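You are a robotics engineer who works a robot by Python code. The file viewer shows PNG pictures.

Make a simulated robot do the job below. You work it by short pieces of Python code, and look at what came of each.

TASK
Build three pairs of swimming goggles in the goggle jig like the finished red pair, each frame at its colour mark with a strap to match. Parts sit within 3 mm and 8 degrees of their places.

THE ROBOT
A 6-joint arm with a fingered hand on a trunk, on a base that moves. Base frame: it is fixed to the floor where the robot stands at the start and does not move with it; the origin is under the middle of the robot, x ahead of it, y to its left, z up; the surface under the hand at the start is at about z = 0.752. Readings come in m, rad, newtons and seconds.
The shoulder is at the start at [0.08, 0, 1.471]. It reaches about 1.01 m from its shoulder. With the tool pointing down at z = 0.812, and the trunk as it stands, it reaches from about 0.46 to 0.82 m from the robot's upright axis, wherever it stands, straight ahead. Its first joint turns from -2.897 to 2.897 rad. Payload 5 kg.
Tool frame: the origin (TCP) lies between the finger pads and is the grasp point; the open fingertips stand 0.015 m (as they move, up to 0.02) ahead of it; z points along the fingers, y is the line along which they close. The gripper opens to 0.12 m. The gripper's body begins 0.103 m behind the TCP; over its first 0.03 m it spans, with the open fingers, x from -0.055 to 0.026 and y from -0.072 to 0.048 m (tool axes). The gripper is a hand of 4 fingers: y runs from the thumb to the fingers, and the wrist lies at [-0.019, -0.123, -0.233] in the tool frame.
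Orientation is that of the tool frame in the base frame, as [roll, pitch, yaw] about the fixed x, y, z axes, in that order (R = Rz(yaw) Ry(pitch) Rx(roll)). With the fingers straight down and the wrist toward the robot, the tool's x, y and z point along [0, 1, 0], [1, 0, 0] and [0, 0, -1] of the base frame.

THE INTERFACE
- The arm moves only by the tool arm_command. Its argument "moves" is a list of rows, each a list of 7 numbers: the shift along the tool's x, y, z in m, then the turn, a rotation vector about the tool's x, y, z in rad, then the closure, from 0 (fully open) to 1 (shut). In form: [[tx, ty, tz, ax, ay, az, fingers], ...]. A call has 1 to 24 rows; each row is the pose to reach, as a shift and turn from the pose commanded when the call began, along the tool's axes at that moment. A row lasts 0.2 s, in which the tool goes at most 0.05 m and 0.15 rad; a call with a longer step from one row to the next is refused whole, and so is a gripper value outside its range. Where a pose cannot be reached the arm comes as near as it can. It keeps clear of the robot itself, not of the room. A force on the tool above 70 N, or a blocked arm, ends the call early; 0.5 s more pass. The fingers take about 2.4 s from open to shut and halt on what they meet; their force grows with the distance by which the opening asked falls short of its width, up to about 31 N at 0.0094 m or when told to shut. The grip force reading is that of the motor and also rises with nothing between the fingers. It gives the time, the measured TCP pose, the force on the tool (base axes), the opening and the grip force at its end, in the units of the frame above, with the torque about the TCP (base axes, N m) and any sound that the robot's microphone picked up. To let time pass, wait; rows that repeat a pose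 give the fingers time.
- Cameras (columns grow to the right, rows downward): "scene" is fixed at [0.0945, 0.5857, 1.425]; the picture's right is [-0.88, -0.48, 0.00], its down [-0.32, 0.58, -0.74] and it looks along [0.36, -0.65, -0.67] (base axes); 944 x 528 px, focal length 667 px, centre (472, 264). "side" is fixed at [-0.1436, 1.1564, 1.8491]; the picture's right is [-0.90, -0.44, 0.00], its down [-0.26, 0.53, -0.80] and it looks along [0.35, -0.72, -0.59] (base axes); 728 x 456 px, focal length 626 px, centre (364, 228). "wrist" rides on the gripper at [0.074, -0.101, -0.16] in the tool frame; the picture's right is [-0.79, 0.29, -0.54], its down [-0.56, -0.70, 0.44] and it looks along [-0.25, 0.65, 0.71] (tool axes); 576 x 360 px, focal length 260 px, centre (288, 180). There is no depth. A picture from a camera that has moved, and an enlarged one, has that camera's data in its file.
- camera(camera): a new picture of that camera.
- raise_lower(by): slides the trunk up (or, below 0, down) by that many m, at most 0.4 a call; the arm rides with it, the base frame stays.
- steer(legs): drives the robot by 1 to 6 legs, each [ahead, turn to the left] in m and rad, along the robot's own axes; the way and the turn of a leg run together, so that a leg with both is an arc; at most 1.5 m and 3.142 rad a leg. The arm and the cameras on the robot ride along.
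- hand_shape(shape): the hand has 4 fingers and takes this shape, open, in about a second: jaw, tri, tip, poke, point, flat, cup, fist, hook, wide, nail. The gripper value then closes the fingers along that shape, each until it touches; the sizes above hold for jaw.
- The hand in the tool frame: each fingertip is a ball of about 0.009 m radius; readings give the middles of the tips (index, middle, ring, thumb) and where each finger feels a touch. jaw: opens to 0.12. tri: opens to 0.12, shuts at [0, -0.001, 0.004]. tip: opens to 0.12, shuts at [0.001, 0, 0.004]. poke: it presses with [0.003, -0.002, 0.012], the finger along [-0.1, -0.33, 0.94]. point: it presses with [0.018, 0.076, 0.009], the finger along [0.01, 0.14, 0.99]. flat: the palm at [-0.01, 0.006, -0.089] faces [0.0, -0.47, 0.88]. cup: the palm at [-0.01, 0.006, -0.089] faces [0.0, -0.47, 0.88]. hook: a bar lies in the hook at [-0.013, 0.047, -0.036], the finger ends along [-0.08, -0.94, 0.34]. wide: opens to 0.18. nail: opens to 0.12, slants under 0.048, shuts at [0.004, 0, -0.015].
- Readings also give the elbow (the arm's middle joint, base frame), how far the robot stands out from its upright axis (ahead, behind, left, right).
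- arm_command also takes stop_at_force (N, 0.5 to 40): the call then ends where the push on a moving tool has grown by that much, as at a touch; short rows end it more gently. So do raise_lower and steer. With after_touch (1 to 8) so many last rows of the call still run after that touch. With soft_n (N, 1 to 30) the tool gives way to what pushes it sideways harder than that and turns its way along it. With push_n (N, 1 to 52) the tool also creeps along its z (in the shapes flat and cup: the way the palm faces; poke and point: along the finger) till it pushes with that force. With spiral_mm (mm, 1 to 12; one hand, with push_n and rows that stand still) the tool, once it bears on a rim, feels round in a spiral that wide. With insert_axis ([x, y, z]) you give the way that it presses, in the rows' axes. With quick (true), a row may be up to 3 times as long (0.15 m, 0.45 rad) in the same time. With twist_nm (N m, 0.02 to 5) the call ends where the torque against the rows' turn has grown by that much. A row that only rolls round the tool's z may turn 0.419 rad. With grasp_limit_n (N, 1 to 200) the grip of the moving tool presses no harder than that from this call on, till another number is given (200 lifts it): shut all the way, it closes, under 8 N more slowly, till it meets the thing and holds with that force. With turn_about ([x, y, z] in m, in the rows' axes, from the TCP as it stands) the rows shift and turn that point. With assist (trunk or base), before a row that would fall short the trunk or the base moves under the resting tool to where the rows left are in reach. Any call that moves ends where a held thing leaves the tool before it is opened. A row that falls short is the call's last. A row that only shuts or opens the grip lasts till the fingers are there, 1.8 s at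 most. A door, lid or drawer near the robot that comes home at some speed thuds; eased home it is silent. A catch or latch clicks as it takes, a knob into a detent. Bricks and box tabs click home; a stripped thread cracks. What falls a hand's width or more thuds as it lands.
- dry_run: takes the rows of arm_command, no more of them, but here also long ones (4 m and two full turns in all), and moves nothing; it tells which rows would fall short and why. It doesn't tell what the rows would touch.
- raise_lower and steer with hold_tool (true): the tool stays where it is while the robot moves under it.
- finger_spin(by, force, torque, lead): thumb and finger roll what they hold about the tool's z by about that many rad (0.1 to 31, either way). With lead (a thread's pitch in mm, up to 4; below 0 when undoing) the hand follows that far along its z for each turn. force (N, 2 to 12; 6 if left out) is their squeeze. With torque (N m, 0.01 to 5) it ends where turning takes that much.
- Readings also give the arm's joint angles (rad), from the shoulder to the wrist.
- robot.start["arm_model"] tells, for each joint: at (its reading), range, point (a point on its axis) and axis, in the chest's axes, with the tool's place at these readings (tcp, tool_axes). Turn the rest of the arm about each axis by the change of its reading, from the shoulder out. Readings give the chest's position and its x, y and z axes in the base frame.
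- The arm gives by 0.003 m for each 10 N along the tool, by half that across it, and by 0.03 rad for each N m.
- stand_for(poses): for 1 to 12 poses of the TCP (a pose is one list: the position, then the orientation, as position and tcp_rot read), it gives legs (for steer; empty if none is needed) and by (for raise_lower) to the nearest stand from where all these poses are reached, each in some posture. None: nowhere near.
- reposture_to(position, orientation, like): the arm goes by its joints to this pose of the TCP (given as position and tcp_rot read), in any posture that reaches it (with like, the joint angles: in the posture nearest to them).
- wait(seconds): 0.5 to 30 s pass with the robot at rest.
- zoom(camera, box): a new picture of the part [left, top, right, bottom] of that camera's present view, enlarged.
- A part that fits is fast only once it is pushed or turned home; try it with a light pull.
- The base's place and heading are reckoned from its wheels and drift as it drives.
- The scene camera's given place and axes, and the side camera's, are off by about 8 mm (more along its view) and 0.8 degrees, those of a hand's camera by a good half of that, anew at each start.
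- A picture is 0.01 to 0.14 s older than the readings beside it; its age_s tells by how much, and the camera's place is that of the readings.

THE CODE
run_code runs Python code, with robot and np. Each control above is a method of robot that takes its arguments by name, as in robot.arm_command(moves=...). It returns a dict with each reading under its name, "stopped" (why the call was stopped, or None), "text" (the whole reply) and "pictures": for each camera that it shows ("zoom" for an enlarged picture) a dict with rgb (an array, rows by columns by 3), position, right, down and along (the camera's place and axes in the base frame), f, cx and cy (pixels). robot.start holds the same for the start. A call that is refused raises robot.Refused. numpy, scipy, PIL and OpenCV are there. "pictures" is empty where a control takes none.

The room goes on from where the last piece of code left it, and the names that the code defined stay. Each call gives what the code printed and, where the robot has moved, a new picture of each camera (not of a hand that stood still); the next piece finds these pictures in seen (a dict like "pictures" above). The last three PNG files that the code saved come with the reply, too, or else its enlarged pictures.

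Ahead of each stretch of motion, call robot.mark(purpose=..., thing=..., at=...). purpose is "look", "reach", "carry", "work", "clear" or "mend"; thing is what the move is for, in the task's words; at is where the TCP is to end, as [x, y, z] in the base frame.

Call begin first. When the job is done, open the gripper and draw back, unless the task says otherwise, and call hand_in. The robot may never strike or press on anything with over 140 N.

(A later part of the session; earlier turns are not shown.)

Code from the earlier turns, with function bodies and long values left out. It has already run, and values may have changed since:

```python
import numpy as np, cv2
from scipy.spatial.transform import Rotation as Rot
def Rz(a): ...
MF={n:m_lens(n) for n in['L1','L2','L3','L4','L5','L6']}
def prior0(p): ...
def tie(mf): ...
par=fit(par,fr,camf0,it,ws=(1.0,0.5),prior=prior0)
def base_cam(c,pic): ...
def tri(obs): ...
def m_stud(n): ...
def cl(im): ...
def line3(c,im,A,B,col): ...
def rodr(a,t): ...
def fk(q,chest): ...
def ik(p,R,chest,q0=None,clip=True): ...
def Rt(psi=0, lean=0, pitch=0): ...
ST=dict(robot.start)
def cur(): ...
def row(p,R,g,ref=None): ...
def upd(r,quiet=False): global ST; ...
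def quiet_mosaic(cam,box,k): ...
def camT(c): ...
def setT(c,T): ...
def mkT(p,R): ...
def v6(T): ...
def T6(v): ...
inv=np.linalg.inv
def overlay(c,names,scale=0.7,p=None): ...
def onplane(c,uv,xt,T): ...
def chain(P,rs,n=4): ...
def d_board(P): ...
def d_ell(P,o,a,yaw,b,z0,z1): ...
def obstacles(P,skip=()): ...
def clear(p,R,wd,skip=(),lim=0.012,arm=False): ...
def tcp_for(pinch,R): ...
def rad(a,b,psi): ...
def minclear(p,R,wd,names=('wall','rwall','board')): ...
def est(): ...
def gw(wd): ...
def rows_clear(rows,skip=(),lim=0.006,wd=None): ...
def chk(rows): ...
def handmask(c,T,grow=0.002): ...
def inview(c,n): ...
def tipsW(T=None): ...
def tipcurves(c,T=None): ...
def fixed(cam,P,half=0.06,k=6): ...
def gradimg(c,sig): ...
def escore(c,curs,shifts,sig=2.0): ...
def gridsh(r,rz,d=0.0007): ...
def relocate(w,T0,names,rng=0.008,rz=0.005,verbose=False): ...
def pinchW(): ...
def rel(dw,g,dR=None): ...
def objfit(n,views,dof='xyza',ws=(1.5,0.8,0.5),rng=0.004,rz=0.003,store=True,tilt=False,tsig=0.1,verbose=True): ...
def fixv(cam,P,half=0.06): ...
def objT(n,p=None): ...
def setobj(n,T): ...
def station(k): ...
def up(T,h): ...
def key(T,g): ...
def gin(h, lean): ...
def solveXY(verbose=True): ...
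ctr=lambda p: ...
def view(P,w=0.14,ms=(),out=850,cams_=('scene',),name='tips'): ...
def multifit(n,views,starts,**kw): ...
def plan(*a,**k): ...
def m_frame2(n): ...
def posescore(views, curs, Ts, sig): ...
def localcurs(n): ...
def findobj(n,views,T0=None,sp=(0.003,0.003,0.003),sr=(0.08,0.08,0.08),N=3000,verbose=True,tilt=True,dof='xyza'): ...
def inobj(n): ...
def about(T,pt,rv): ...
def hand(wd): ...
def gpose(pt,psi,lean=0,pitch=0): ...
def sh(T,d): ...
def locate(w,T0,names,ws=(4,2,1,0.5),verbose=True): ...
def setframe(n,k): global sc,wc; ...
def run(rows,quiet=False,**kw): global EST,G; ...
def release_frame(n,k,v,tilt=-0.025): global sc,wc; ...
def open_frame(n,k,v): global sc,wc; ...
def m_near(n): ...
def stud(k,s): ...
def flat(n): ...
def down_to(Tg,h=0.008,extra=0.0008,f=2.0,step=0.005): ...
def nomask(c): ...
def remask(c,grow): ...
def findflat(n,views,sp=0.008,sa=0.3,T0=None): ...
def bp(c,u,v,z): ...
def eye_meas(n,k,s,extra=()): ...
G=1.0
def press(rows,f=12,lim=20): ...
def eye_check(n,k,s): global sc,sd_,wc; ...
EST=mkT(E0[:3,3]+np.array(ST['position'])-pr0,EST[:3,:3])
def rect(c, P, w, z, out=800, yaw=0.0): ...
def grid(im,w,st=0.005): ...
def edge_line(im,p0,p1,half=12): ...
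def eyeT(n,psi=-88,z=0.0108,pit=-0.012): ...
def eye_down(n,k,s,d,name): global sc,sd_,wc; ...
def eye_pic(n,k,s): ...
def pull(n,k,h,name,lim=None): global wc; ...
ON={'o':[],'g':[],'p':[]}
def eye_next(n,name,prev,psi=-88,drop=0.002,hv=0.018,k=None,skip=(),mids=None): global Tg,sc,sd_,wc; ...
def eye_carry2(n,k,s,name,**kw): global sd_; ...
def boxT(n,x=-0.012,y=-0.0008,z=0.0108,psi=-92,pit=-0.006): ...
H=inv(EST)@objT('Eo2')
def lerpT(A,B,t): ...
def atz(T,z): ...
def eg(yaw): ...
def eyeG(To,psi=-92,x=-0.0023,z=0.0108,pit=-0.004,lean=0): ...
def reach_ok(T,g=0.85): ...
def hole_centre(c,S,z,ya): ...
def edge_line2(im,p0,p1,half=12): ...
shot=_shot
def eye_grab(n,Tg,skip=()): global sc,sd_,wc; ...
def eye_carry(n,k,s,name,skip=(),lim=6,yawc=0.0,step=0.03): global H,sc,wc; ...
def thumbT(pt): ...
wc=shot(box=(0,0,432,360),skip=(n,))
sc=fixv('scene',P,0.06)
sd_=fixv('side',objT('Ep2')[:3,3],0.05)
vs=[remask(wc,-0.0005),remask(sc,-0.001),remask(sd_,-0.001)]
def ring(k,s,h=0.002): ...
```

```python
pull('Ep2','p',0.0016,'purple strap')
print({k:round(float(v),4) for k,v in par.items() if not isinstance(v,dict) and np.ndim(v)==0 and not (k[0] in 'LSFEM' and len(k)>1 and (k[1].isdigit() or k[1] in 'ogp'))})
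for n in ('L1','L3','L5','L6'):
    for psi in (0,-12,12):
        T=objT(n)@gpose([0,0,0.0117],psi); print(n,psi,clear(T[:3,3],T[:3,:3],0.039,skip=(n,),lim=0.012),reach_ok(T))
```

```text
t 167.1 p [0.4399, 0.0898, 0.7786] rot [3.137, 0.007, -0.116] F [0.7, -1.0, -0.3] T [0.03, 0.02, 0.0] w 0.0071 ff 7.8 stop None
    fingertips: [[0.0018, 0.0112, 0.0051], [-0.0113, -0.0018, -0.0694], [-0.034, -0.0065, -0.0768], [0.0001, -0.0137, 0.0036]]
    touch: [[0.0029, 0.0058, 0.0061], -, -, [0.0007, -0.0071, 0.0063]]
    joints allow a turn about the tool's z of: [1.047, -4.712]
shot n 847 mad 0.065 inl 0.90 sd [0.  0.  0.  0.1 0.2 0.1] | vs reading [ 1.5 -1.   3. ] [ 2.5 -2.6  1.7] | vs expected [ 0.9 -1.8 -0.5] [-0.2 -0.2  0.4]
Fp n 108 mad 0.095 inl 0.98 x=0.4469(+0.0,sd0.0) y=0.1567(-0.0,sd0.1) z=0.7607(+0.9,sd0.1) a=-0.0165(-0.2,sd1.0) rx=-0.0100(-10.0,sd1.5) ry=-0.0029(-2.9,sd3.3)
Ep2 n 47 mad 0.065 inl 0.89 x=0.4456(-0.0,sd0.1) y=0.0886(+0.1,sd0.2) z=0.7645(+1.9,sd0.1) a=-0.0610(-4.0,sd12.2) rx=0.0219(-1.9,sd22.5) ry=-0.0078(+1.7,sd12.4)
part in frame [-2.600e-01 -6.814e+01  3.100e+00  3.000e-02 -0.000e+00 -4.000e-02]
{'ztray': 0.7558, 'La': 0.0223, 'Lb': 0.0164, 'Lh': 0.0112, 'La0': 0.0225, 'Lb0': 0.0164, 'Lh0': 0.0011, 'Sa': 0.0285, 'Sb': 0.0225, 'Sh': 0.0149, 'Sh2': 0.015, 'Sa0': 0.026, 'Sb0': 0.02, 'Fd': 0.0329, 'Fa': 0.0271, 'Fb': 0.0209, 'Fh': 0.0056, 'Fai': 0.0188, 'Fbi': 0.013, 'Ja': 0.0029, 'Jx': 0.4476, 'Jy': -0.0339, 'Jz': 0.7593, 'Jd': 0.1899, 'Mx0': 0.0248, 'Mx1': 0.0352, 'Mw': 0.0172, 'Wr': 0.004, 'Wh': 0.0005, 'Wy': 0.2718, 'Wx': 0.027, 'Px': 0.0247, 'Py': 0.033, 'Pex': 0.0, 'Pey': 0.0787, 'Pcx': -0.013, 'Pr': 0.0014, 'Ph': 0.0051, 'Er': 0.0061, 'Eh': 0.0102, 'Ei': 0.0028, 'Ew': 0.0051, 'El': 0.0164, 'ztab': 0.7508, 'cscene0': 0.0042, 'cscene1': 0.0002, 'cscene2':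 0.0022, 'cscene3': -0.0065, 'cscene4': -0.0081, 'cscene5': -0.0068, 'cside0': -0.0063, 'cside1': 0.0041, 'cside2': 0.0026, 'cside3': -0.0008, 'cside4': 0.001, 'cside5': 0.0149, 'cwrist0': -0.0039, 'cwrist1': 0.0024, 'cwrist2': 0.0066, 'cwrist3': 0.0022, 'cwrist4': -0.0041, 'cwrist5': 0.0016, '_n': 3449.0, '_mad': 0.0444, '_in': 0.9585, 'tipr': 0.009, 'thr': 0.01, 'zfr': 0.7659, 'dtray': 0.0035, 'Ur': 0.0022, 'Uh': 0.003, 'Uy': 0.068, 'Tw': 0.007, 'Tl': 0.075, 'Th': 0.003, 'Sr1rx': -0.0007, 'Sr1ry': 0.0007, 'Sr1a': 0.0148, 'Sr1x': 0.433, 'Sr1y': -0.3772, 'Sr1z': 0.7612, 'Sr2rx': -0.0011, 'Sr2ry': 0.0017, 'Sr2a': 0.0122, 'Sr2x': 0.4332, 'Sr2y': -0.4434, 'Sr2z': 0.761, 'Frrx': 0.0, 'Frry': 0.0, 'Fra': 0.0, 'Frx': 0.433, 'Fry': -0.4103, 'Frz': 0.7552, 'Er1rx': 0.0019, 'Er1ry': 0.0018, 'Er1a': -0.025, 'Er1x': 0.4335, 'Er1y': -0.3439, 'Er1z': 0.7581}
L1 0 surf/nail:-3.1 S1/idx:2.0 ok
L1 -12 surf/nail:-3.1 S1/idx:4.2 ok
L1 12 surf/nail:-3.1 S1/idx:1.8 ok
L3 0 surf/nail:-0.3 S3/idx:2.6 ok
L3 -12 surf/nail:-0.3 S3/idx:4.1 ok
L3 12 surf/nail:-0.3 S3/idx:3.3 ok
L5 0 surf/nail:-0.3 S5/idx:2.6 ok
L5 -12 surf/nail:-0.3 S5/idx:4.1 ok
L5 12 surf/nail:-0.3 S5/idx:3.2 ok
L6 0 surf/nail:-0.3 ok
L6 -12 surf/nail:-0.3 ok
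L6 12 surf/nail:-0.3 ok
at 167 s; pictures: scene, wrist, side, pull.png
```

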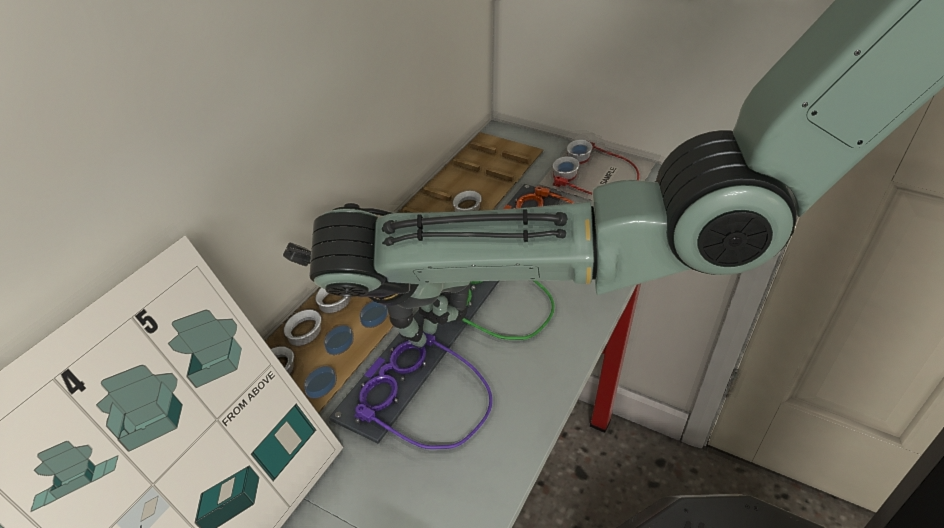

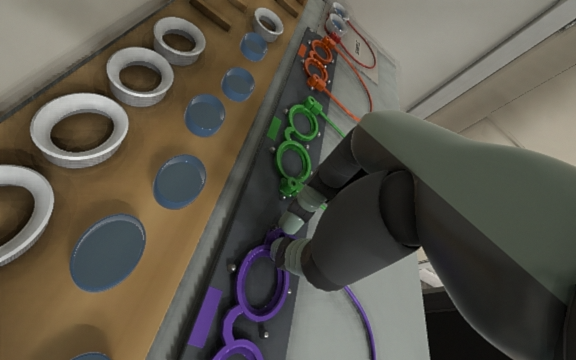

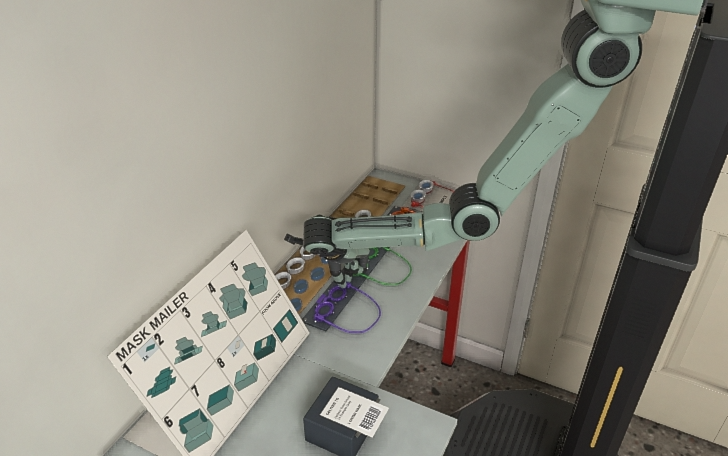

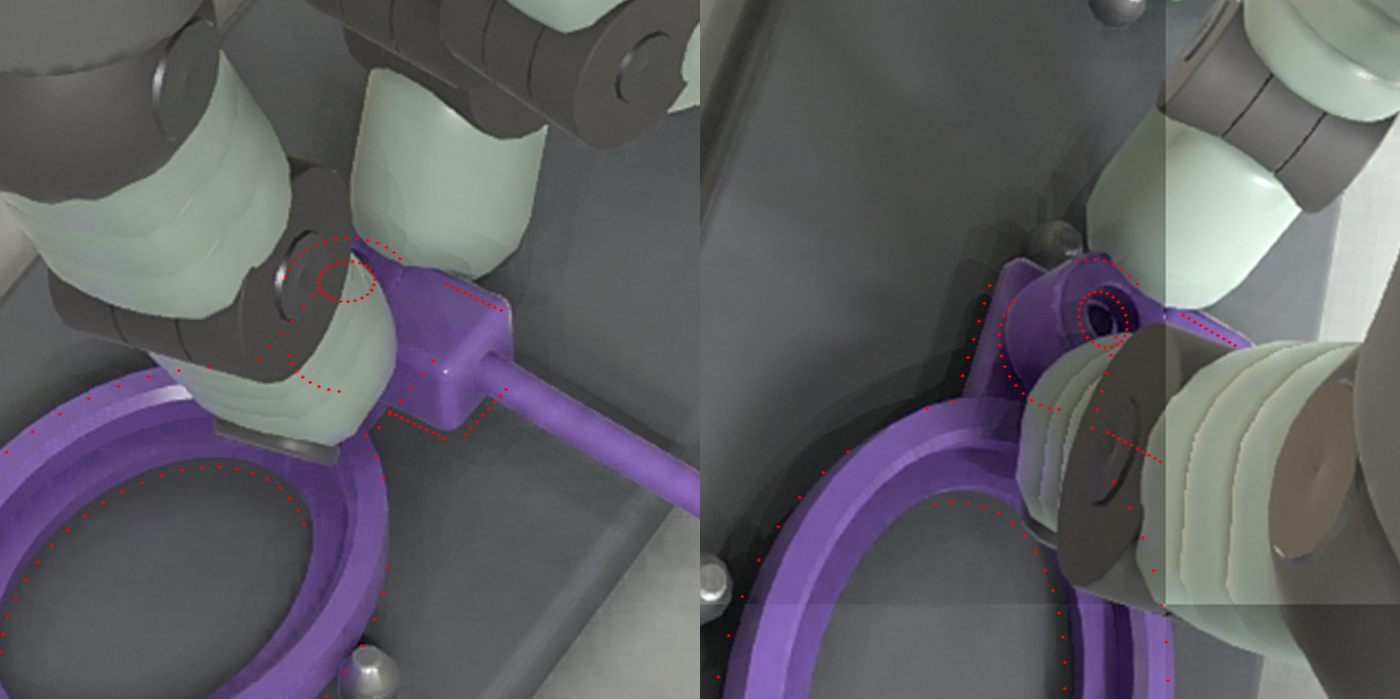

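```python
setobj('Ep2',stud('p',-1)); par['Ep2a']=par['Fpa']-0.03
def lensT(n,psi=-3,z=0.0130,pit=-0.008):
    To=objT(n); T=To@gpose([0,0,z],psi); return about(T,(To@[0,0,z,1])[:3],pit*T[:3,0])
n='L3'; P=objT(n)[:3,3]; g=gw(0.039)
Tg=lensT(n); Th=up(Tg,0.021)
robot.mark(purpose='clear',thing='purple strap',at=[float(v) for v in EST[:3,3]+[0,0,0.02]])
r=run([rel([0,0,-0.0015],1.0),rel([0,0,-0.0015],gw(0.02))],grasp_limit_n=6)
keys=[key(sh(EST,[0,0,0.018]),gw(0.02)),key(sh(lerpT(EST,Th,0.15),[0,0,0.028]),gw(0.025)),key(sh(lerpT(EST,Th,0.88),[0,0,0.014]),g),key(Th,g)]
rows=plan(keys,step=0.03,astep=0.135,rnd=0.008)
ok=chk(rows); print(len(rows),ok); rows_clear(rows,skip=(),lim=0.008)
print(ST['fingertips'])
if ok and abs(ST['fingertips'][0][1]-ST['fingertips'][3][1])>0.035:
    robot.mark(purpose='reach',thing='lens',at=[float(v) for v in Tg[:3,3]])
    r=run(rows)
    wc=shot(box=(0,0,432,360),skip=(n,'Fp','Ep1','Ep2'),rng=0.007)
    sc=fixv('scene',P,0.06)
    objfit(n,[wc,sc],rng=0,ws=(0.8,0.5),dof='xya')
    view(P,0.1,[MF[n],MF['S3']]+tipcurves(wc),cams_=(sc,))
    Tg=lensT(n); print(np.round((Tg[:3,3]-EST[:3,3])*1000,1), Rot.from_matrix(Tg[:3,:3]@EST[:3,:3].T).as_rotvec())
```

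```text
t 168.7 p [0.4392, 0.0902, 0.7781] rot [3.137, 0.007, -0.116] F [1.1, 0.1, -0.7] T [0.01, -0.02, 0.03] w 0.0210 ff 0.1 stop None
    fingertips: [[0.0008, 0.0197, 0.0055], [-0.0117, -0.0042, -0.061], [-0.0333, -0.0088, -0.066], [0.0002, -0.0196, 0.0038]]
    joints allow a turn about the tool's z of: [1.047, -4.712]
14 True
[[0.0008, 0.0197, 0.0055], [-0.0117, -0.0042, -0.061], [-0.0333, -0.0088, -0.066], [0.0002, -0.0196, 0.0038]]
t 172.0 p [0.5301, 0.0792, 0.7927] rot [3.133, 0.005, 1.469] F [0.7, 0.7, 0.3] T [-0.01, 0.0, 0.01] w 0.0380 ff 0.0 stop None
    fingertips: [[0.0002, 0.0278, 0.0052], [-0.011, -0.0042, -0.055], [-0.0324, -0.0077, -0.0659], [0.0001, -0.0291, 0.0038]]
    joints allow a turn about the tool's z of: [1.745, -1.92]
shot n 351 mad 0.030 inl 0.99 sd [0.1 0.1 0.1 0.3 0.5 0.1] | vs reading [ 0.4 -1.1  1. ] [-2.2 -1.4 -1.2] | vs expected [-1.6  0.4  0.4] [-7.2 -1.5  1. ]
L3 n 72 mad 0.042 inl 1.00 x=0.5322(+0.0,sd0.0) y=0.0782(+0.0,sd0.0) a=-0.0672(-15.6,sd6.1)
[  1.6  -0.4 -21.4] [ 0.00722565  0.00140838 -0.01658123]
at 172 s; pictures: scene, wrist, side, tips.png
```

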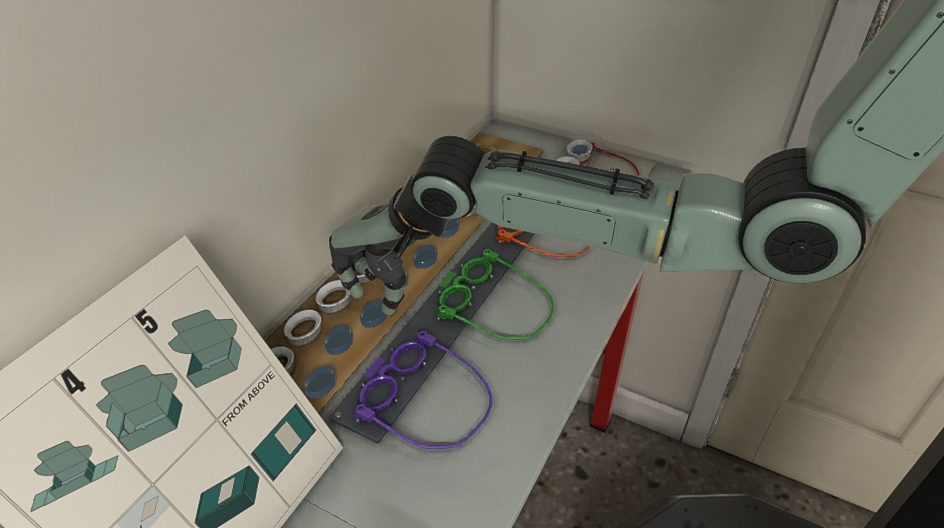

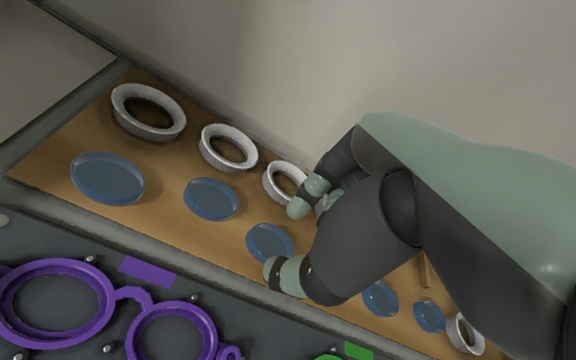

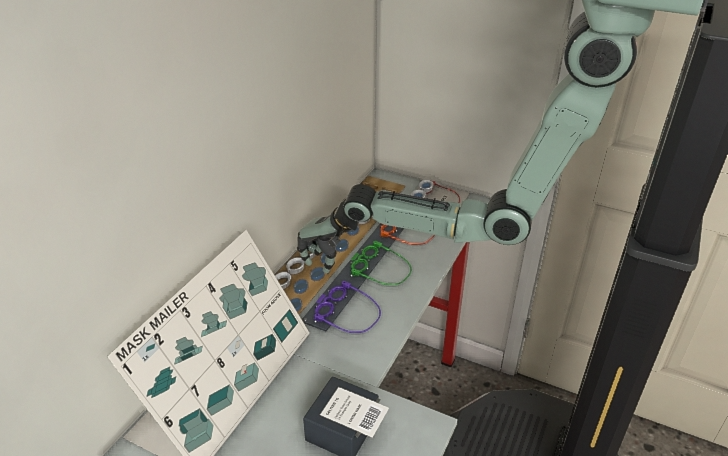

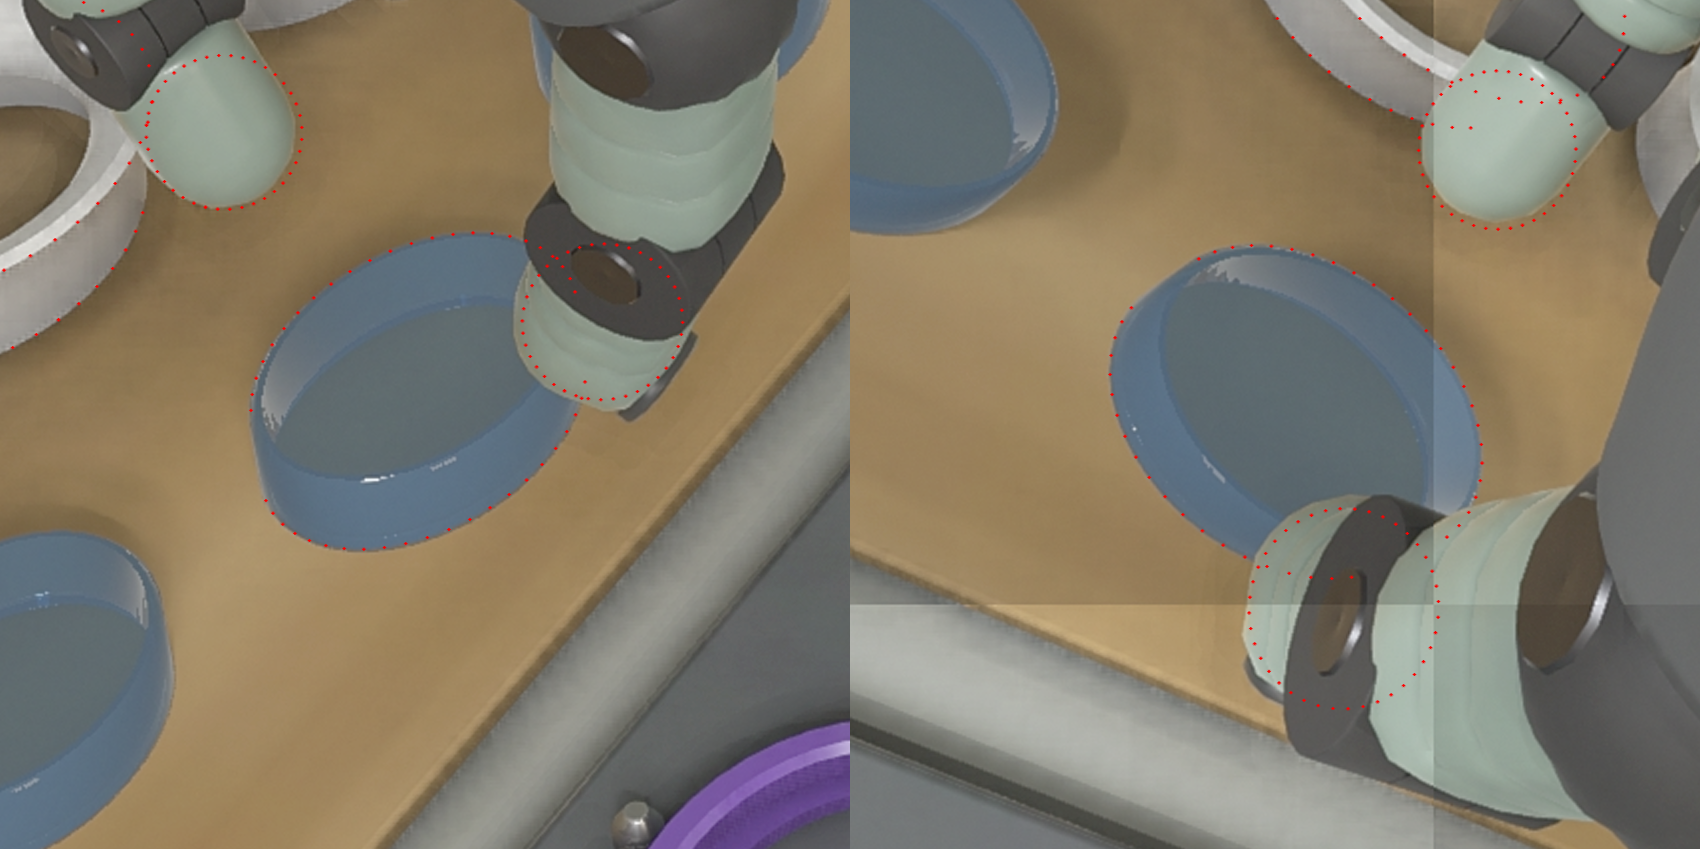

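```python
def refitF(k,views=None,rng=0.001):
    flat('F'+k); vs=(views or [])+[fixv('scene',objT('F'+k)[:3,3],0.09)]
    p=objfit('F'+k,vs,rng=rng,rz=0,ws=(0.8,0.5),dof='xya')
    for i,s in ((1,1),(2,-1)):
        n='E%s%d'%(k,i); setobj(n,stud(k,s)@T6(np.array([0,0,0,0,0,EY[n]])))
    for n,(s,h) in ON[k].items(): setobj(n,ring(k,s,h))
    return p
EY=dict(Eg1=0.0,Eg2=-0.127,Eo1=-0.075,Eo2=0.155,Ep1=-0.06,Ep2=-0.03); ON={'o':{},'g':{},'p':{}}
refitF('p',[wc]); refitF('g')
objfit('Fp',[wc,fixv('scene',objT('Fp')[:3,3],0.09)],rng=0,ws=(0.8,0.5),tilt=True,store=False)
def lensT(n,psi=-1,z=0.0137,pit=-0.004):
    To=objT(n); T=To@gpose([0,0.0003,z],psi); return about(T,(To@[0,0,z,1])[:3],pit*T[:3,0])
def lens_grab(n,Tg,skip=()):
    global wc,sc,H
    P=objT(n)[:3,3]
    r=down_to(Tg,h=0.012,extra=0.0,f=2.0,step=0.006)
    wc=shot(box=(0,0,432,360),skip=(n,)+skip)
    d=Tg[:3,3]-EST[:3,3]; print('left',np.round(d*1000,1))
    rows=[rel([0,0,0],1.0)] if np.abs(d).max()<0.0008 else [rel(d,G),rel(d,1.0)]
    r=run(rows,grasp_limit_n=5)
    wc=shot(box=(0,0,432,360),skip=(n,)+skip)
    sc=fixv('scene',P,0.06)
    objfit(n,[wc,sc],rng=0.002,rz=0,ws=(0.8,0.5),dof='xya')
    inobj(n); H=inv(EST)@objT(n)
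    view(P,0.08,[MF[n]]+tipcurves(wc),cams_=(sc,))
par['L3a']=-0.058
Tg=lensT('L3')
lens_grab('L3',Tg)
```

```text
Fp n 131 mad 0.071 inl 0.95 x=0.4470(+0.1,sd0.0) y=0.1567(-0.0,sd0.0) a=-0.0150(+1.3,sd0.5)
Fg n 75 mad 0.090 inl 0.96 x=0.4472(+0.0,sd0.0) y=-0.0348(+0.1,sd0.1) a=0.0121(-0.3,sd0.8)
Fp n 129 mad 0.066 inl 0.97 x=0.4472(+0.2,sd0.0) y=0.1566(-0.1,sd0.1) z=0.7594(-0.4,sd0.1) a=-0.0154(-0.4,sd0.7) rx=0.0002(+0.2,sd1.2) ry=-0.0093(-9.3,sd3.3)
t 173.4 p [0.5315, 0.0774, 0.7716] rot [3.139, -0.001, 1.491] F [0.4, 0.7, 0.1] T [0.02, 0.01, -0.01] w 0.0376 ff 0.0 stop None
    fingertips: [[0.0002, 0.0278, 0.0052], [-0.011, -0.0042, -0.055], [-0.0324, -0.0077, -0.0659], [0.0001, -0.0291, 0.0038]]
    joints allow a turn about the tool's z of: [1.571, -1.745]
shot n 361 mad 0.034 inl 1.00 sd [0.1 0.1 0.1 0.3 0.4 0.1] | vs reading [0.6 0.4 1.8] [-1.7 -2.5 -0.2] | vs expected [-0.1 -0.2  0.4] [-0.6 -1.1 -4.5]
left [ 0.1  0.2 -0.4]
t 174.7 p [0.5312, 0.0774, 0.772] rot [3.139, -0.001, 1.491] F [0.1, 0.4, 1.3] T [-0.01, 0.0, -0.01] w 0.0267 ff 5.1 stop None
    mean force: [0.01, -0.14, 0.29]
    fingertips: [[0.0005, 0.0216, 0.0047], [-0.0107, -0.0053, -0.0616], [-0.0316, -0.008, -0.0717], [0.0001, -0.0247, 0.0033]]
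    touch: [[0.001, 0.0157, 0.0066], -, -, [0.0011, -0.0182, 0.0071]]
    joints allow a turn about the tool's z of: [1.571, -1.745]
shot n 372 mad 0.038 inl 0.99 sd [0.1 0.1 0.1 0.3 0.4 0.1] | vs reading [0.6 0.4 1.8] [-1.5 -2.7 -0.4] | vs expected [-0.3  0.   0.4] [ 0.2 -0.2 -0.2]
L3 n 47 mad 0.053 inl 1.00 x=0.5317(-0.5,sd0.1) y=0.0788(+0.6,sd0.0) a=-0.0516(+6.4,sd7.4)
 tips in L3 [[21.8, -1.1, 13.9], [-24.5, -0.1, 15.0]] touch [15.9 -0.4 11.9] touch [-18.    0.7  11.2]
at 175 s; pictures: scene, wrist, side, tips.png
```

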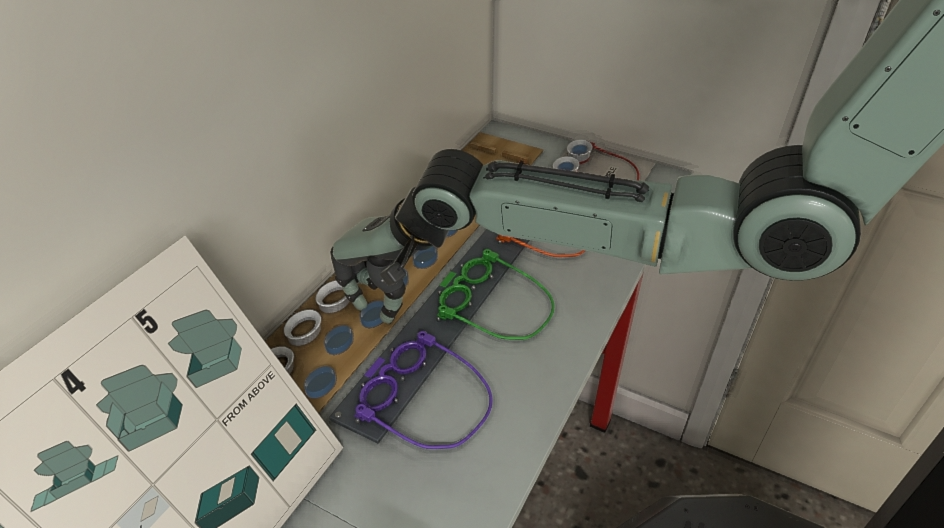

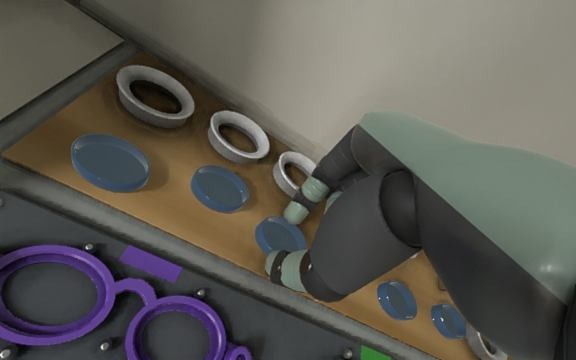

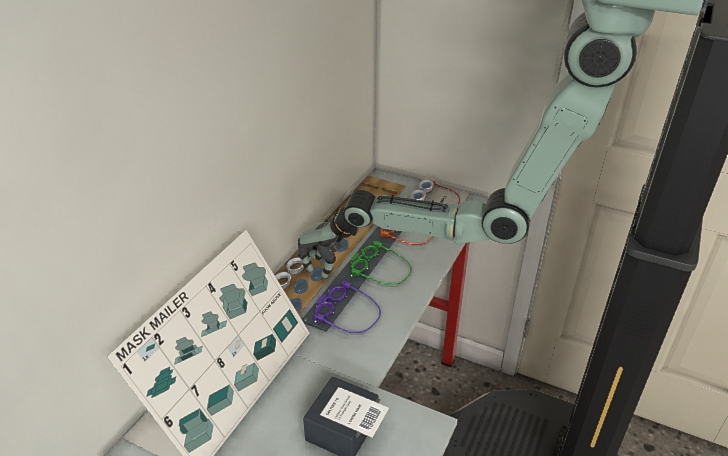

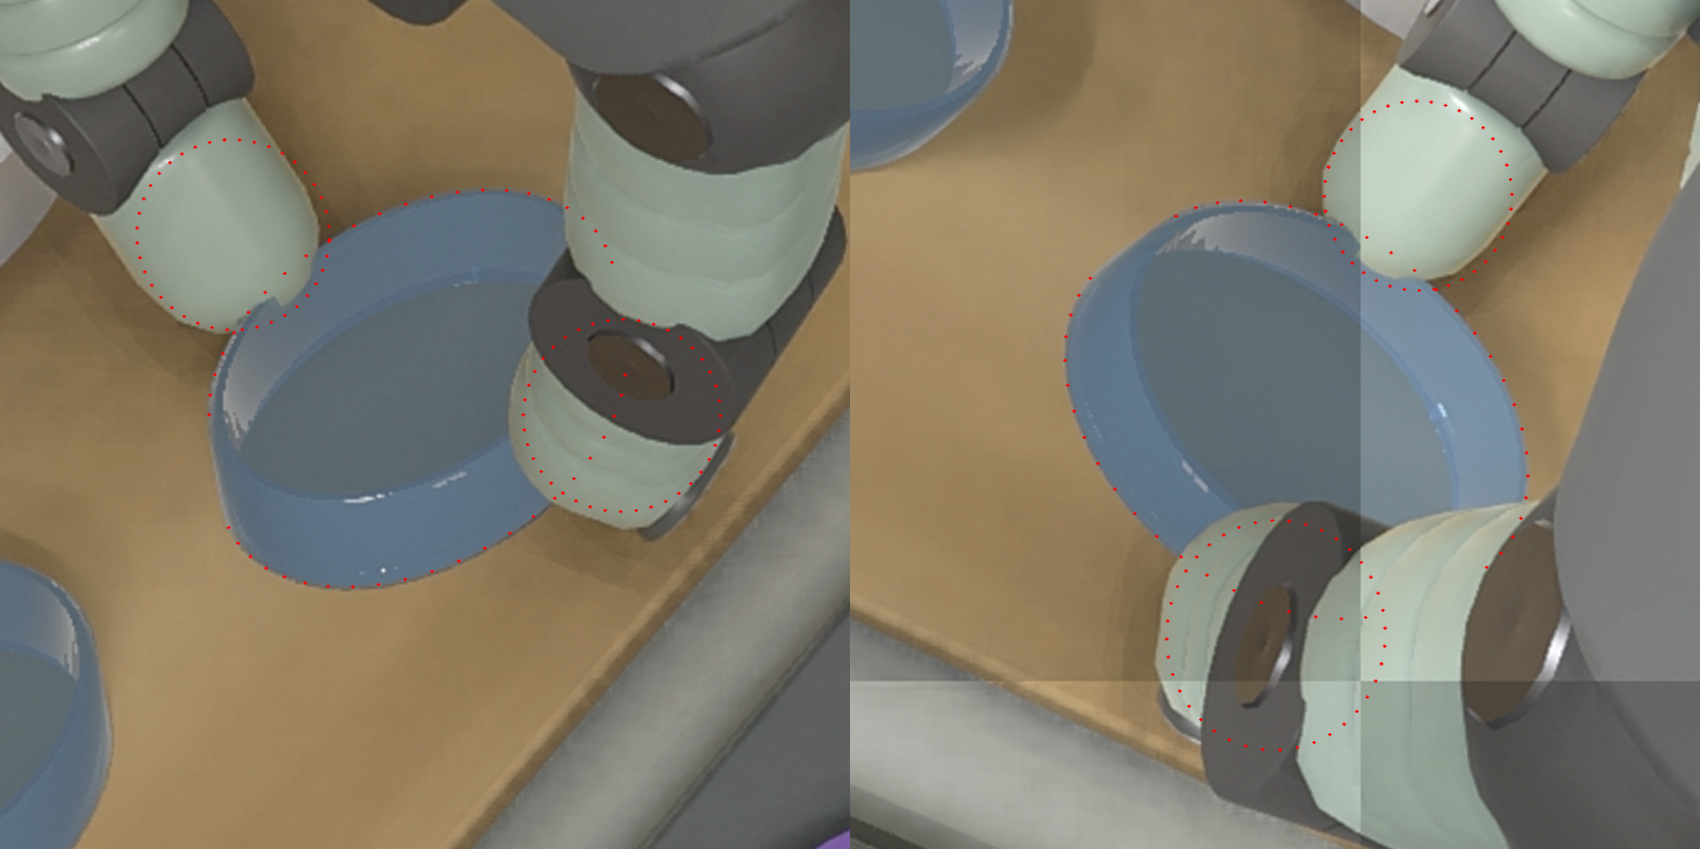

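```python
def carry(n,k,s,h,name,hov=0.0075,zc=0.783,step=0.035,skip=(),wd=0.03,via=None,lim=None,astep=0.12,go=True):
    global wc,sc,sd_,H
    Tt=ring(k,s,h); Th=up(Tt,hov)@inv(H)
    d=Th[:3,3]-EST[:3,3]; u=d.copy(); u[2]=0; u/=np.linalg.norm(u); z0=objT(n)[2,3]
    keys=[key(up(EST,0.014),1.0),key(sh(lerpT(EST,Th,0.1),[0,0,0]),1.0),key(lerpT(EST,Th,0.9),1.0),key(Th,1.0)]
    A=atz(lerpT(EST,Th,min(0.25,0.012/np.linalg.norm(d))),EST[2,3]+zc-z0); B=atz(lerpT(EST,Th,1-min(0.25,0.010/np.linalg.norm(d))),EST[2,3]+zc-z0)
    keys=[key(up(EST,0.014),1.0),key(A,1.0)]+[key(T,1.0) for T in (via or [])]+[key(B,1.0),key(Th,1.0)]
    rows=plan(keys,step=step,astep=astep,rnd=0.005)
    ok=chk(rows); print(len(rows),ok); rows_clear(rows,skip=(n,),wd=wd,lim=0.004)
    if not(ok and go): return
    robot.mark(purpose='carry',thing=name,at=[float(v) for v in (Tt@inv(H))[:3,3]])
    r=run(rows,**({'grasp_limit_n':lim} if lim else {}))
    wc=shot(box=(0,0,432,360),skip=(n,)+tuple(skip))
    setobj(n,EST@H); P=objT(n)[:3,3]
    sc=fixv('scene',P,0.06); sd_=fixv('side',P,0.06)
    print('pred',np.round((P-ring(k,s,h)[:3,3])*1000,1))
    findobj(n,[wc,sc,sd_],sp=(0.0008,0.0008,0.001),sr=(0.04,0.06,0.04))
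    print('rel',np.round(v6(inv(ring(k,s,h))@objT(n))*[1000,1000,1000,1,1,1],3)); inobj(n)
    view(P,0.08,[MF[n],MF['F'+k]],cams_=(sc,))
    return r
r=carry('L3','p',-1,0.0015,'lens')
```

```text
6 True
t 175.8 p [0.5211, 0.0817, 0.7929] rot [-3.139, -0.009, 1.5] F [0.5, -0.3, -0.7] T [0.0, 0.05, 0.01] w 0.0173 ff 0.1 stop stopped in row 3: the held thing left the tool; the commanded pose is now the measured one
    fingertips: [[0.0017, 0.0168, 0.0049], [-0.0122, -0.005, -0.0561], [-0.0337, -0.0093, -0.066], [-0.0009, -0.0189, 0.0034]]
    joints allow a turn about the tool's z of: [1.745, -1.92]
    stopped in row 3: the held thing left the tool; the commanded pose is now the measured one
shot n 404 mad 0.063 inl 0.96 sd [0.1 0.1 0.1 0.3 0.4 0.1] | vs reading [-0.1  1.2  2.7] [-2.2 -5.1  0.6] | vs expected [-0.7  0.7  0.9] [-2.2 -5.1  0.6]
pred [ 74.3 -39.7  15.8]
L3 n 24 mad 0.040 inl 1.00 pos [0.5243 0.0805 0.7733] yaw -0.139 tilt -0.243 -0.102 | moved [ 3.4 -3.4 -3.8] sd [ 0.6  0.5  0.6 40.9 20.2 52.4]
rel [ 78.349 -42.007  11.944  -0.234  -0.121  -0.123]
 tips in L3 [[15.4, 0.9, 16.2], [-19.7, -4.8, 21.1]]
at 176 s; pictures: scene, wrist, side, tips.png
```

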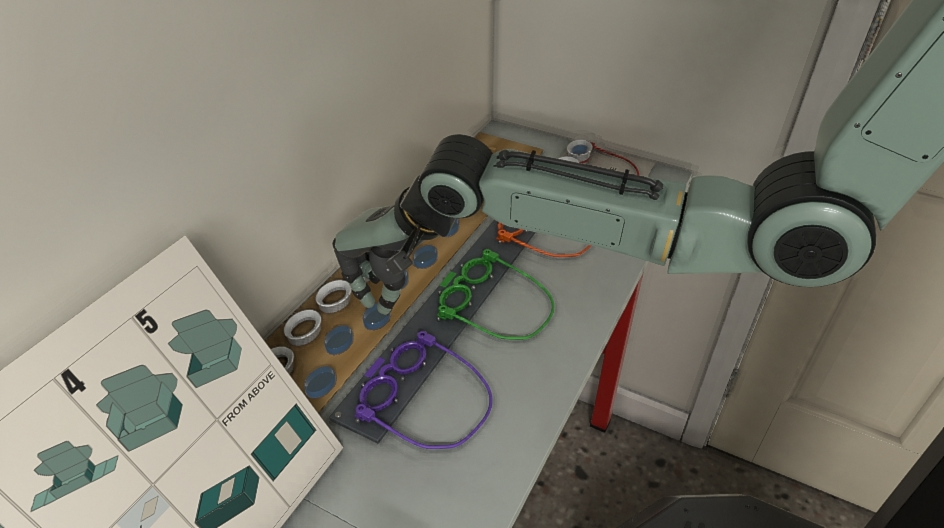

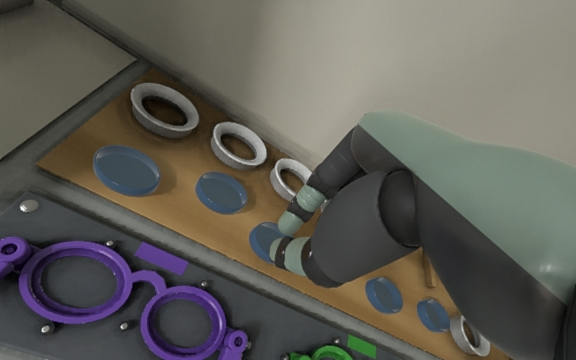

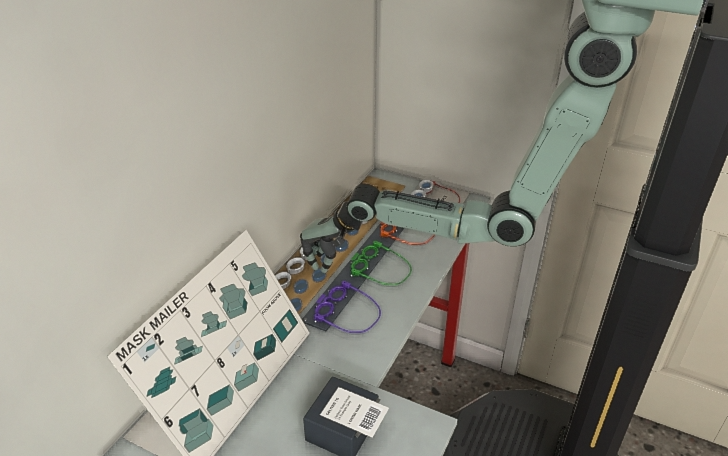

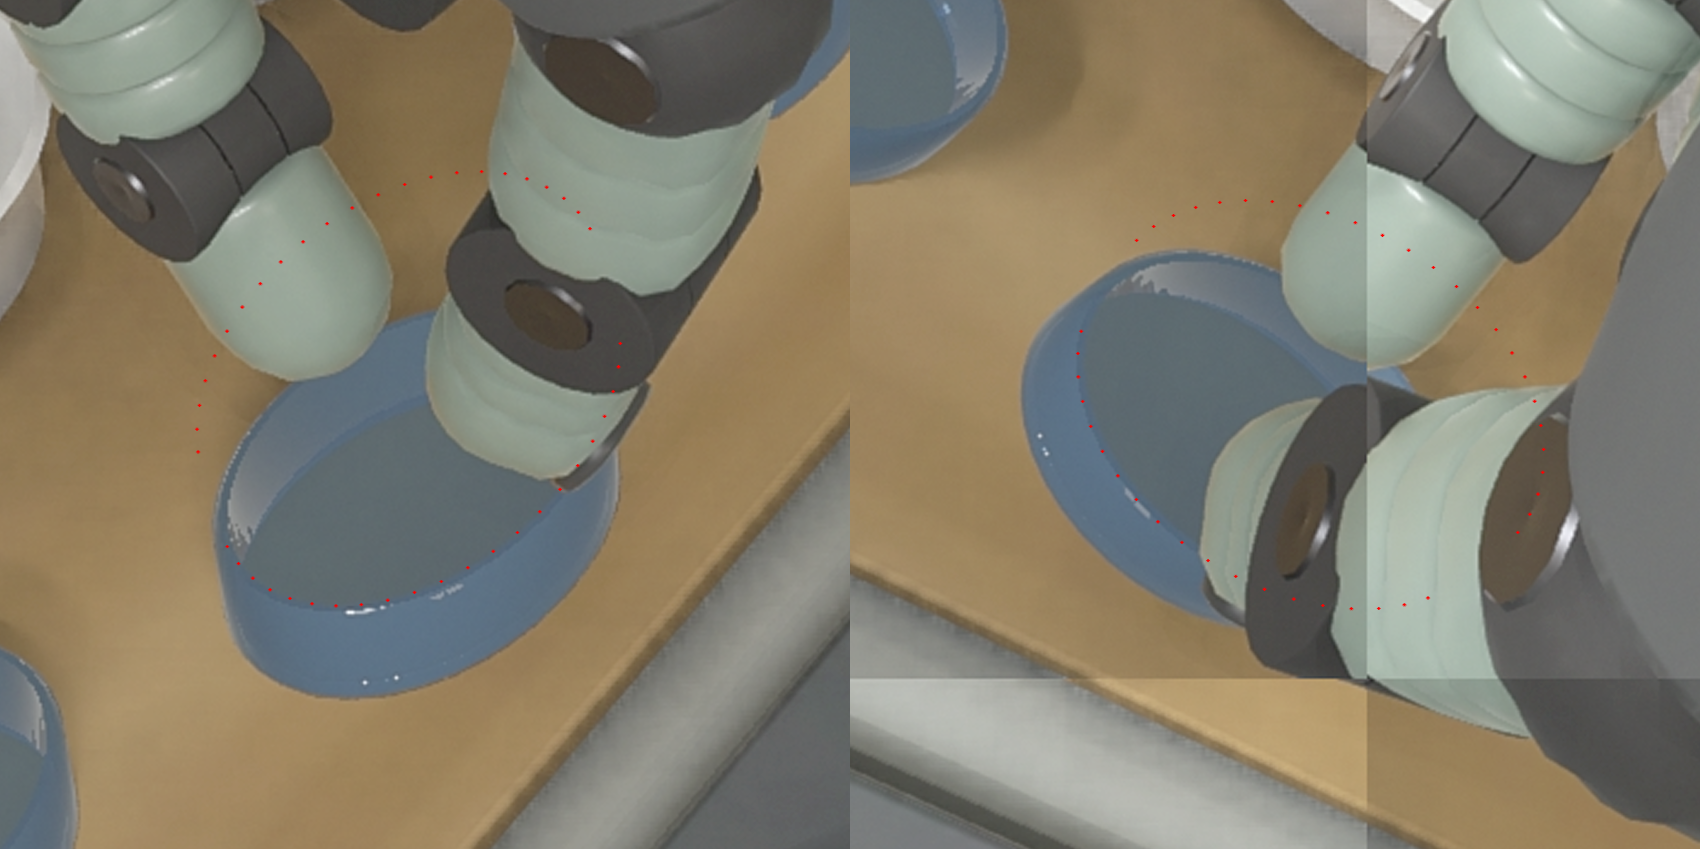

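```python
n='L3'
setobj(n,mkT(np.array([0.526,0.080,0.7553]),Rz(-0.05)))
findflat(n,[wc,sc,sd_],sp=0.004,sa=0.1)
P=objT(n)[:3,3]
def lensT(n,psi=-1,z=0.0122,pit=-0.002):
    To=objT(n); T=To@gpose([0,0.0003,z],psi); return about(T,(To@[0,0,z,1])[:3],pit*T[:3,0])
Tg=lensT(n); print(clear(Tg[:3,3],Tg[:3,:3],0.039,skip=(n,),lim=0.012), np.round((Tg[:3,3]-EST[:3,3])*1000,1))
view(P,0.08,[MF[n]],cams_=(sc,))
```

```text
L3 n 75 mad 0.043 inl 0.95 pos [0.526  0.0802 0.7553] yaw -0.036 tilt 0.000 0.000 | moved [ 0.   0.2 -0. ] sd [0.  0.  6.4]
surf/nail:-2.7 S3/idx:8.0 [  5.   -2.9 -24.1]
at 176 s; pictures: tips.png
```

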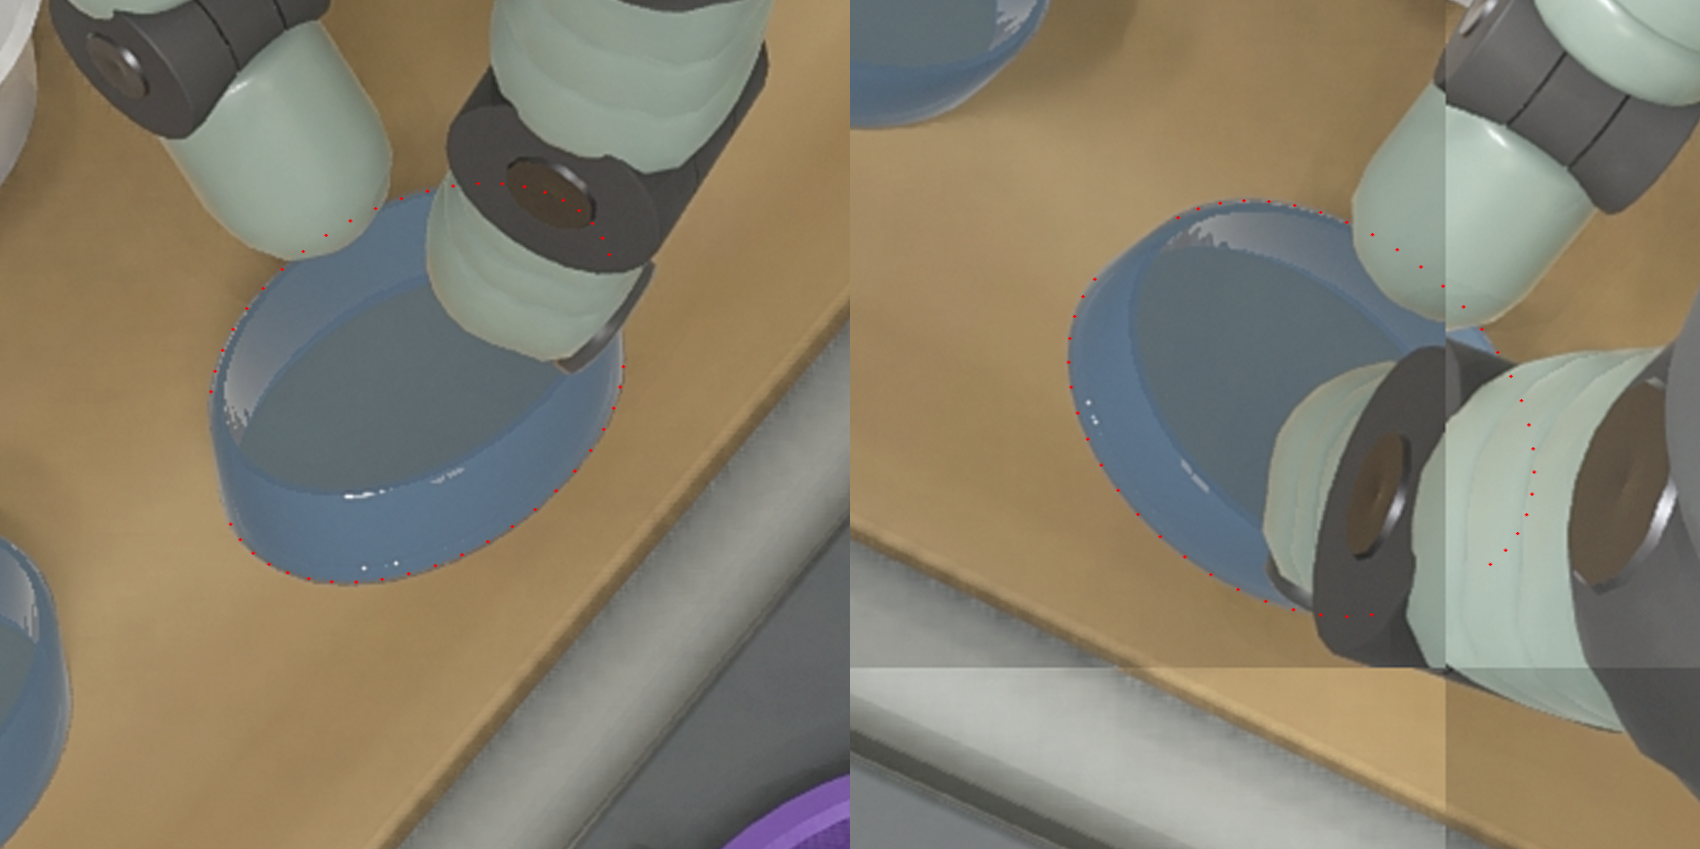

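```python
def lens_grab(n,Tg,skip=(),lim=6):
    global wc,sc,H
    P=objT(n)[:3,3]
    r=down_to(Tg,h=0.012,extra=0.003,f=2.5,step=0.006)
    r=run([rel([0,0,0],G),rel([0,0,0],1.0)],grasp_limit_n=lim,push_n=2.0)
    wc=shot(box=(0,0,432,360),skip=(n,)+skip)
    sc=fixv('scene',P,0.06)
    objfit(n,[wc,sc],rng=0.002,rz=0,ws=(0.8,0.5),dof='xya')
    inobj(n); H=inv(EST)@objT(n)
    view(P,0.08,[MF[n]]+tipcurves(wc),cams_=(sc,))
Tg=lensT(n,pit=-0.01); g=gw(0.041)
robot.mark(purpose='mend',thing='lens',at=[float(v) for v in Tg[:3,3]])
Th=up(Tg,0.020)
r=run([row(*key(lerpT(EST,Th,0.6),g),est()),row(*key(Th,g),est()),row(*key(Th,g),est())])
wc=shot(box=(0,0,432,360),skip=(n,))
if abs(ST['fingertips'][0][1]-ST['fingertips'][3][1])>0.055: lens_grab(n,Tg)
```

```text
t 177.4 p [0.5246, 0.0816, 0.7899] rot [3.136, -0.002, 1.518] F [-0.7, -0.1, 0.0] T [0.0, -0.01, 0.02] w 0.0403 ff 0.0 stop None
    fingertips: [[-0.0002, 0.0287, 0.0052], [-0.011, -0.0045, -0.0549], [-0.0337, -0.0093, -0.066], [-0.0007, -0.0306, 0.0032]]
    joints allow a turn about the tool's z of: [1.745, -1.92]
shot n 432 mad 0.041 inl 1.00 sd [0.1 0.1 0.1 0.2 0.4 0.1] | vs reading [ 1.4 -1.6  1.7] [-0.8 -1.1 -3.7] | vs expected [ 0.  -0.1  0.1] [ 1.5  3.2 -3.3]
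t 179.2 p [0.5263, 0.0808, 0.7699] rot [3.123, 0.001, 1.517] F [0.1, 0.3, 0.7] T [-0.02, -0.01, 0.01] w 0.0418 ff 0.1 stop stopped in row 6: the force on the tool changed by as much as was asked; the commanded pose now lies on the row's line, as far along as the tool got
    fingertips: [[-0.0002, 0.0287, 0.0052], [-0.011, -0.0045, -0.0549], [-0.0337, -0.0093, -0.066], [0.0, -0.0309, 0.0029]]
    touch: [[0.0041, 0.0319, 0.0144], -, -, -]
    joints allow a turn about the tool's z of: [1.571, -1.745]
    stopped in row 6: the force on the tool changed by as much as was asked; the commanded pose now lies on the row's line, as far along as the tool got
t 180.9 p [0.5246, 0.0798, 0.7688] rot [3.123, 0.001, 1.517] F [0.1, -0.2, 2.0] T [0.02, -0.05, -0.02] w 0.0290 ff 6.0 stop None
    mean force: [0.49, -0.16, 1.57]
    fingertips: [[0.0003, 0.0236, 0.0064], [-0.0107, -0.0044, -0.0621], [-0.033, -0.0077, -0.0714], [0.0004, -0.0236, 0.0029]]
    touch: [[0.002, 0.0196, 0.0076], -, -, [-0.0005, -0.0157, 0.004]]
    joints allow a turn about the tool's z of: [1.571, -1.745]
shot n 410 mad 0.040 inl 1.00 sd [0.1 0.1 0.1 0.2 0.4 0.1] | vs reading [ 1.1 -0.2  2.3] [-0.4 -1.4 -2.8] | vs expected [-0.3  1.5  0.6] [-0.4 -1.4 -2.8]
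L3 n 45 mad 0.060 inl 1.00 x=0.5273(+1.3,sd0.1) y=0.0801(-0.1,sd0.0) a=-0.0048(+31.0,sd7.3)
 tips in L3 [[22.1, -1.4, 9.8], [-25.0, 1.2, 12.4]] touch [18.3  0.5  8.5] touch [-17.2  -0.1  11.4]
at 181 s; pictures: scene, wrist, side, tips.png
```

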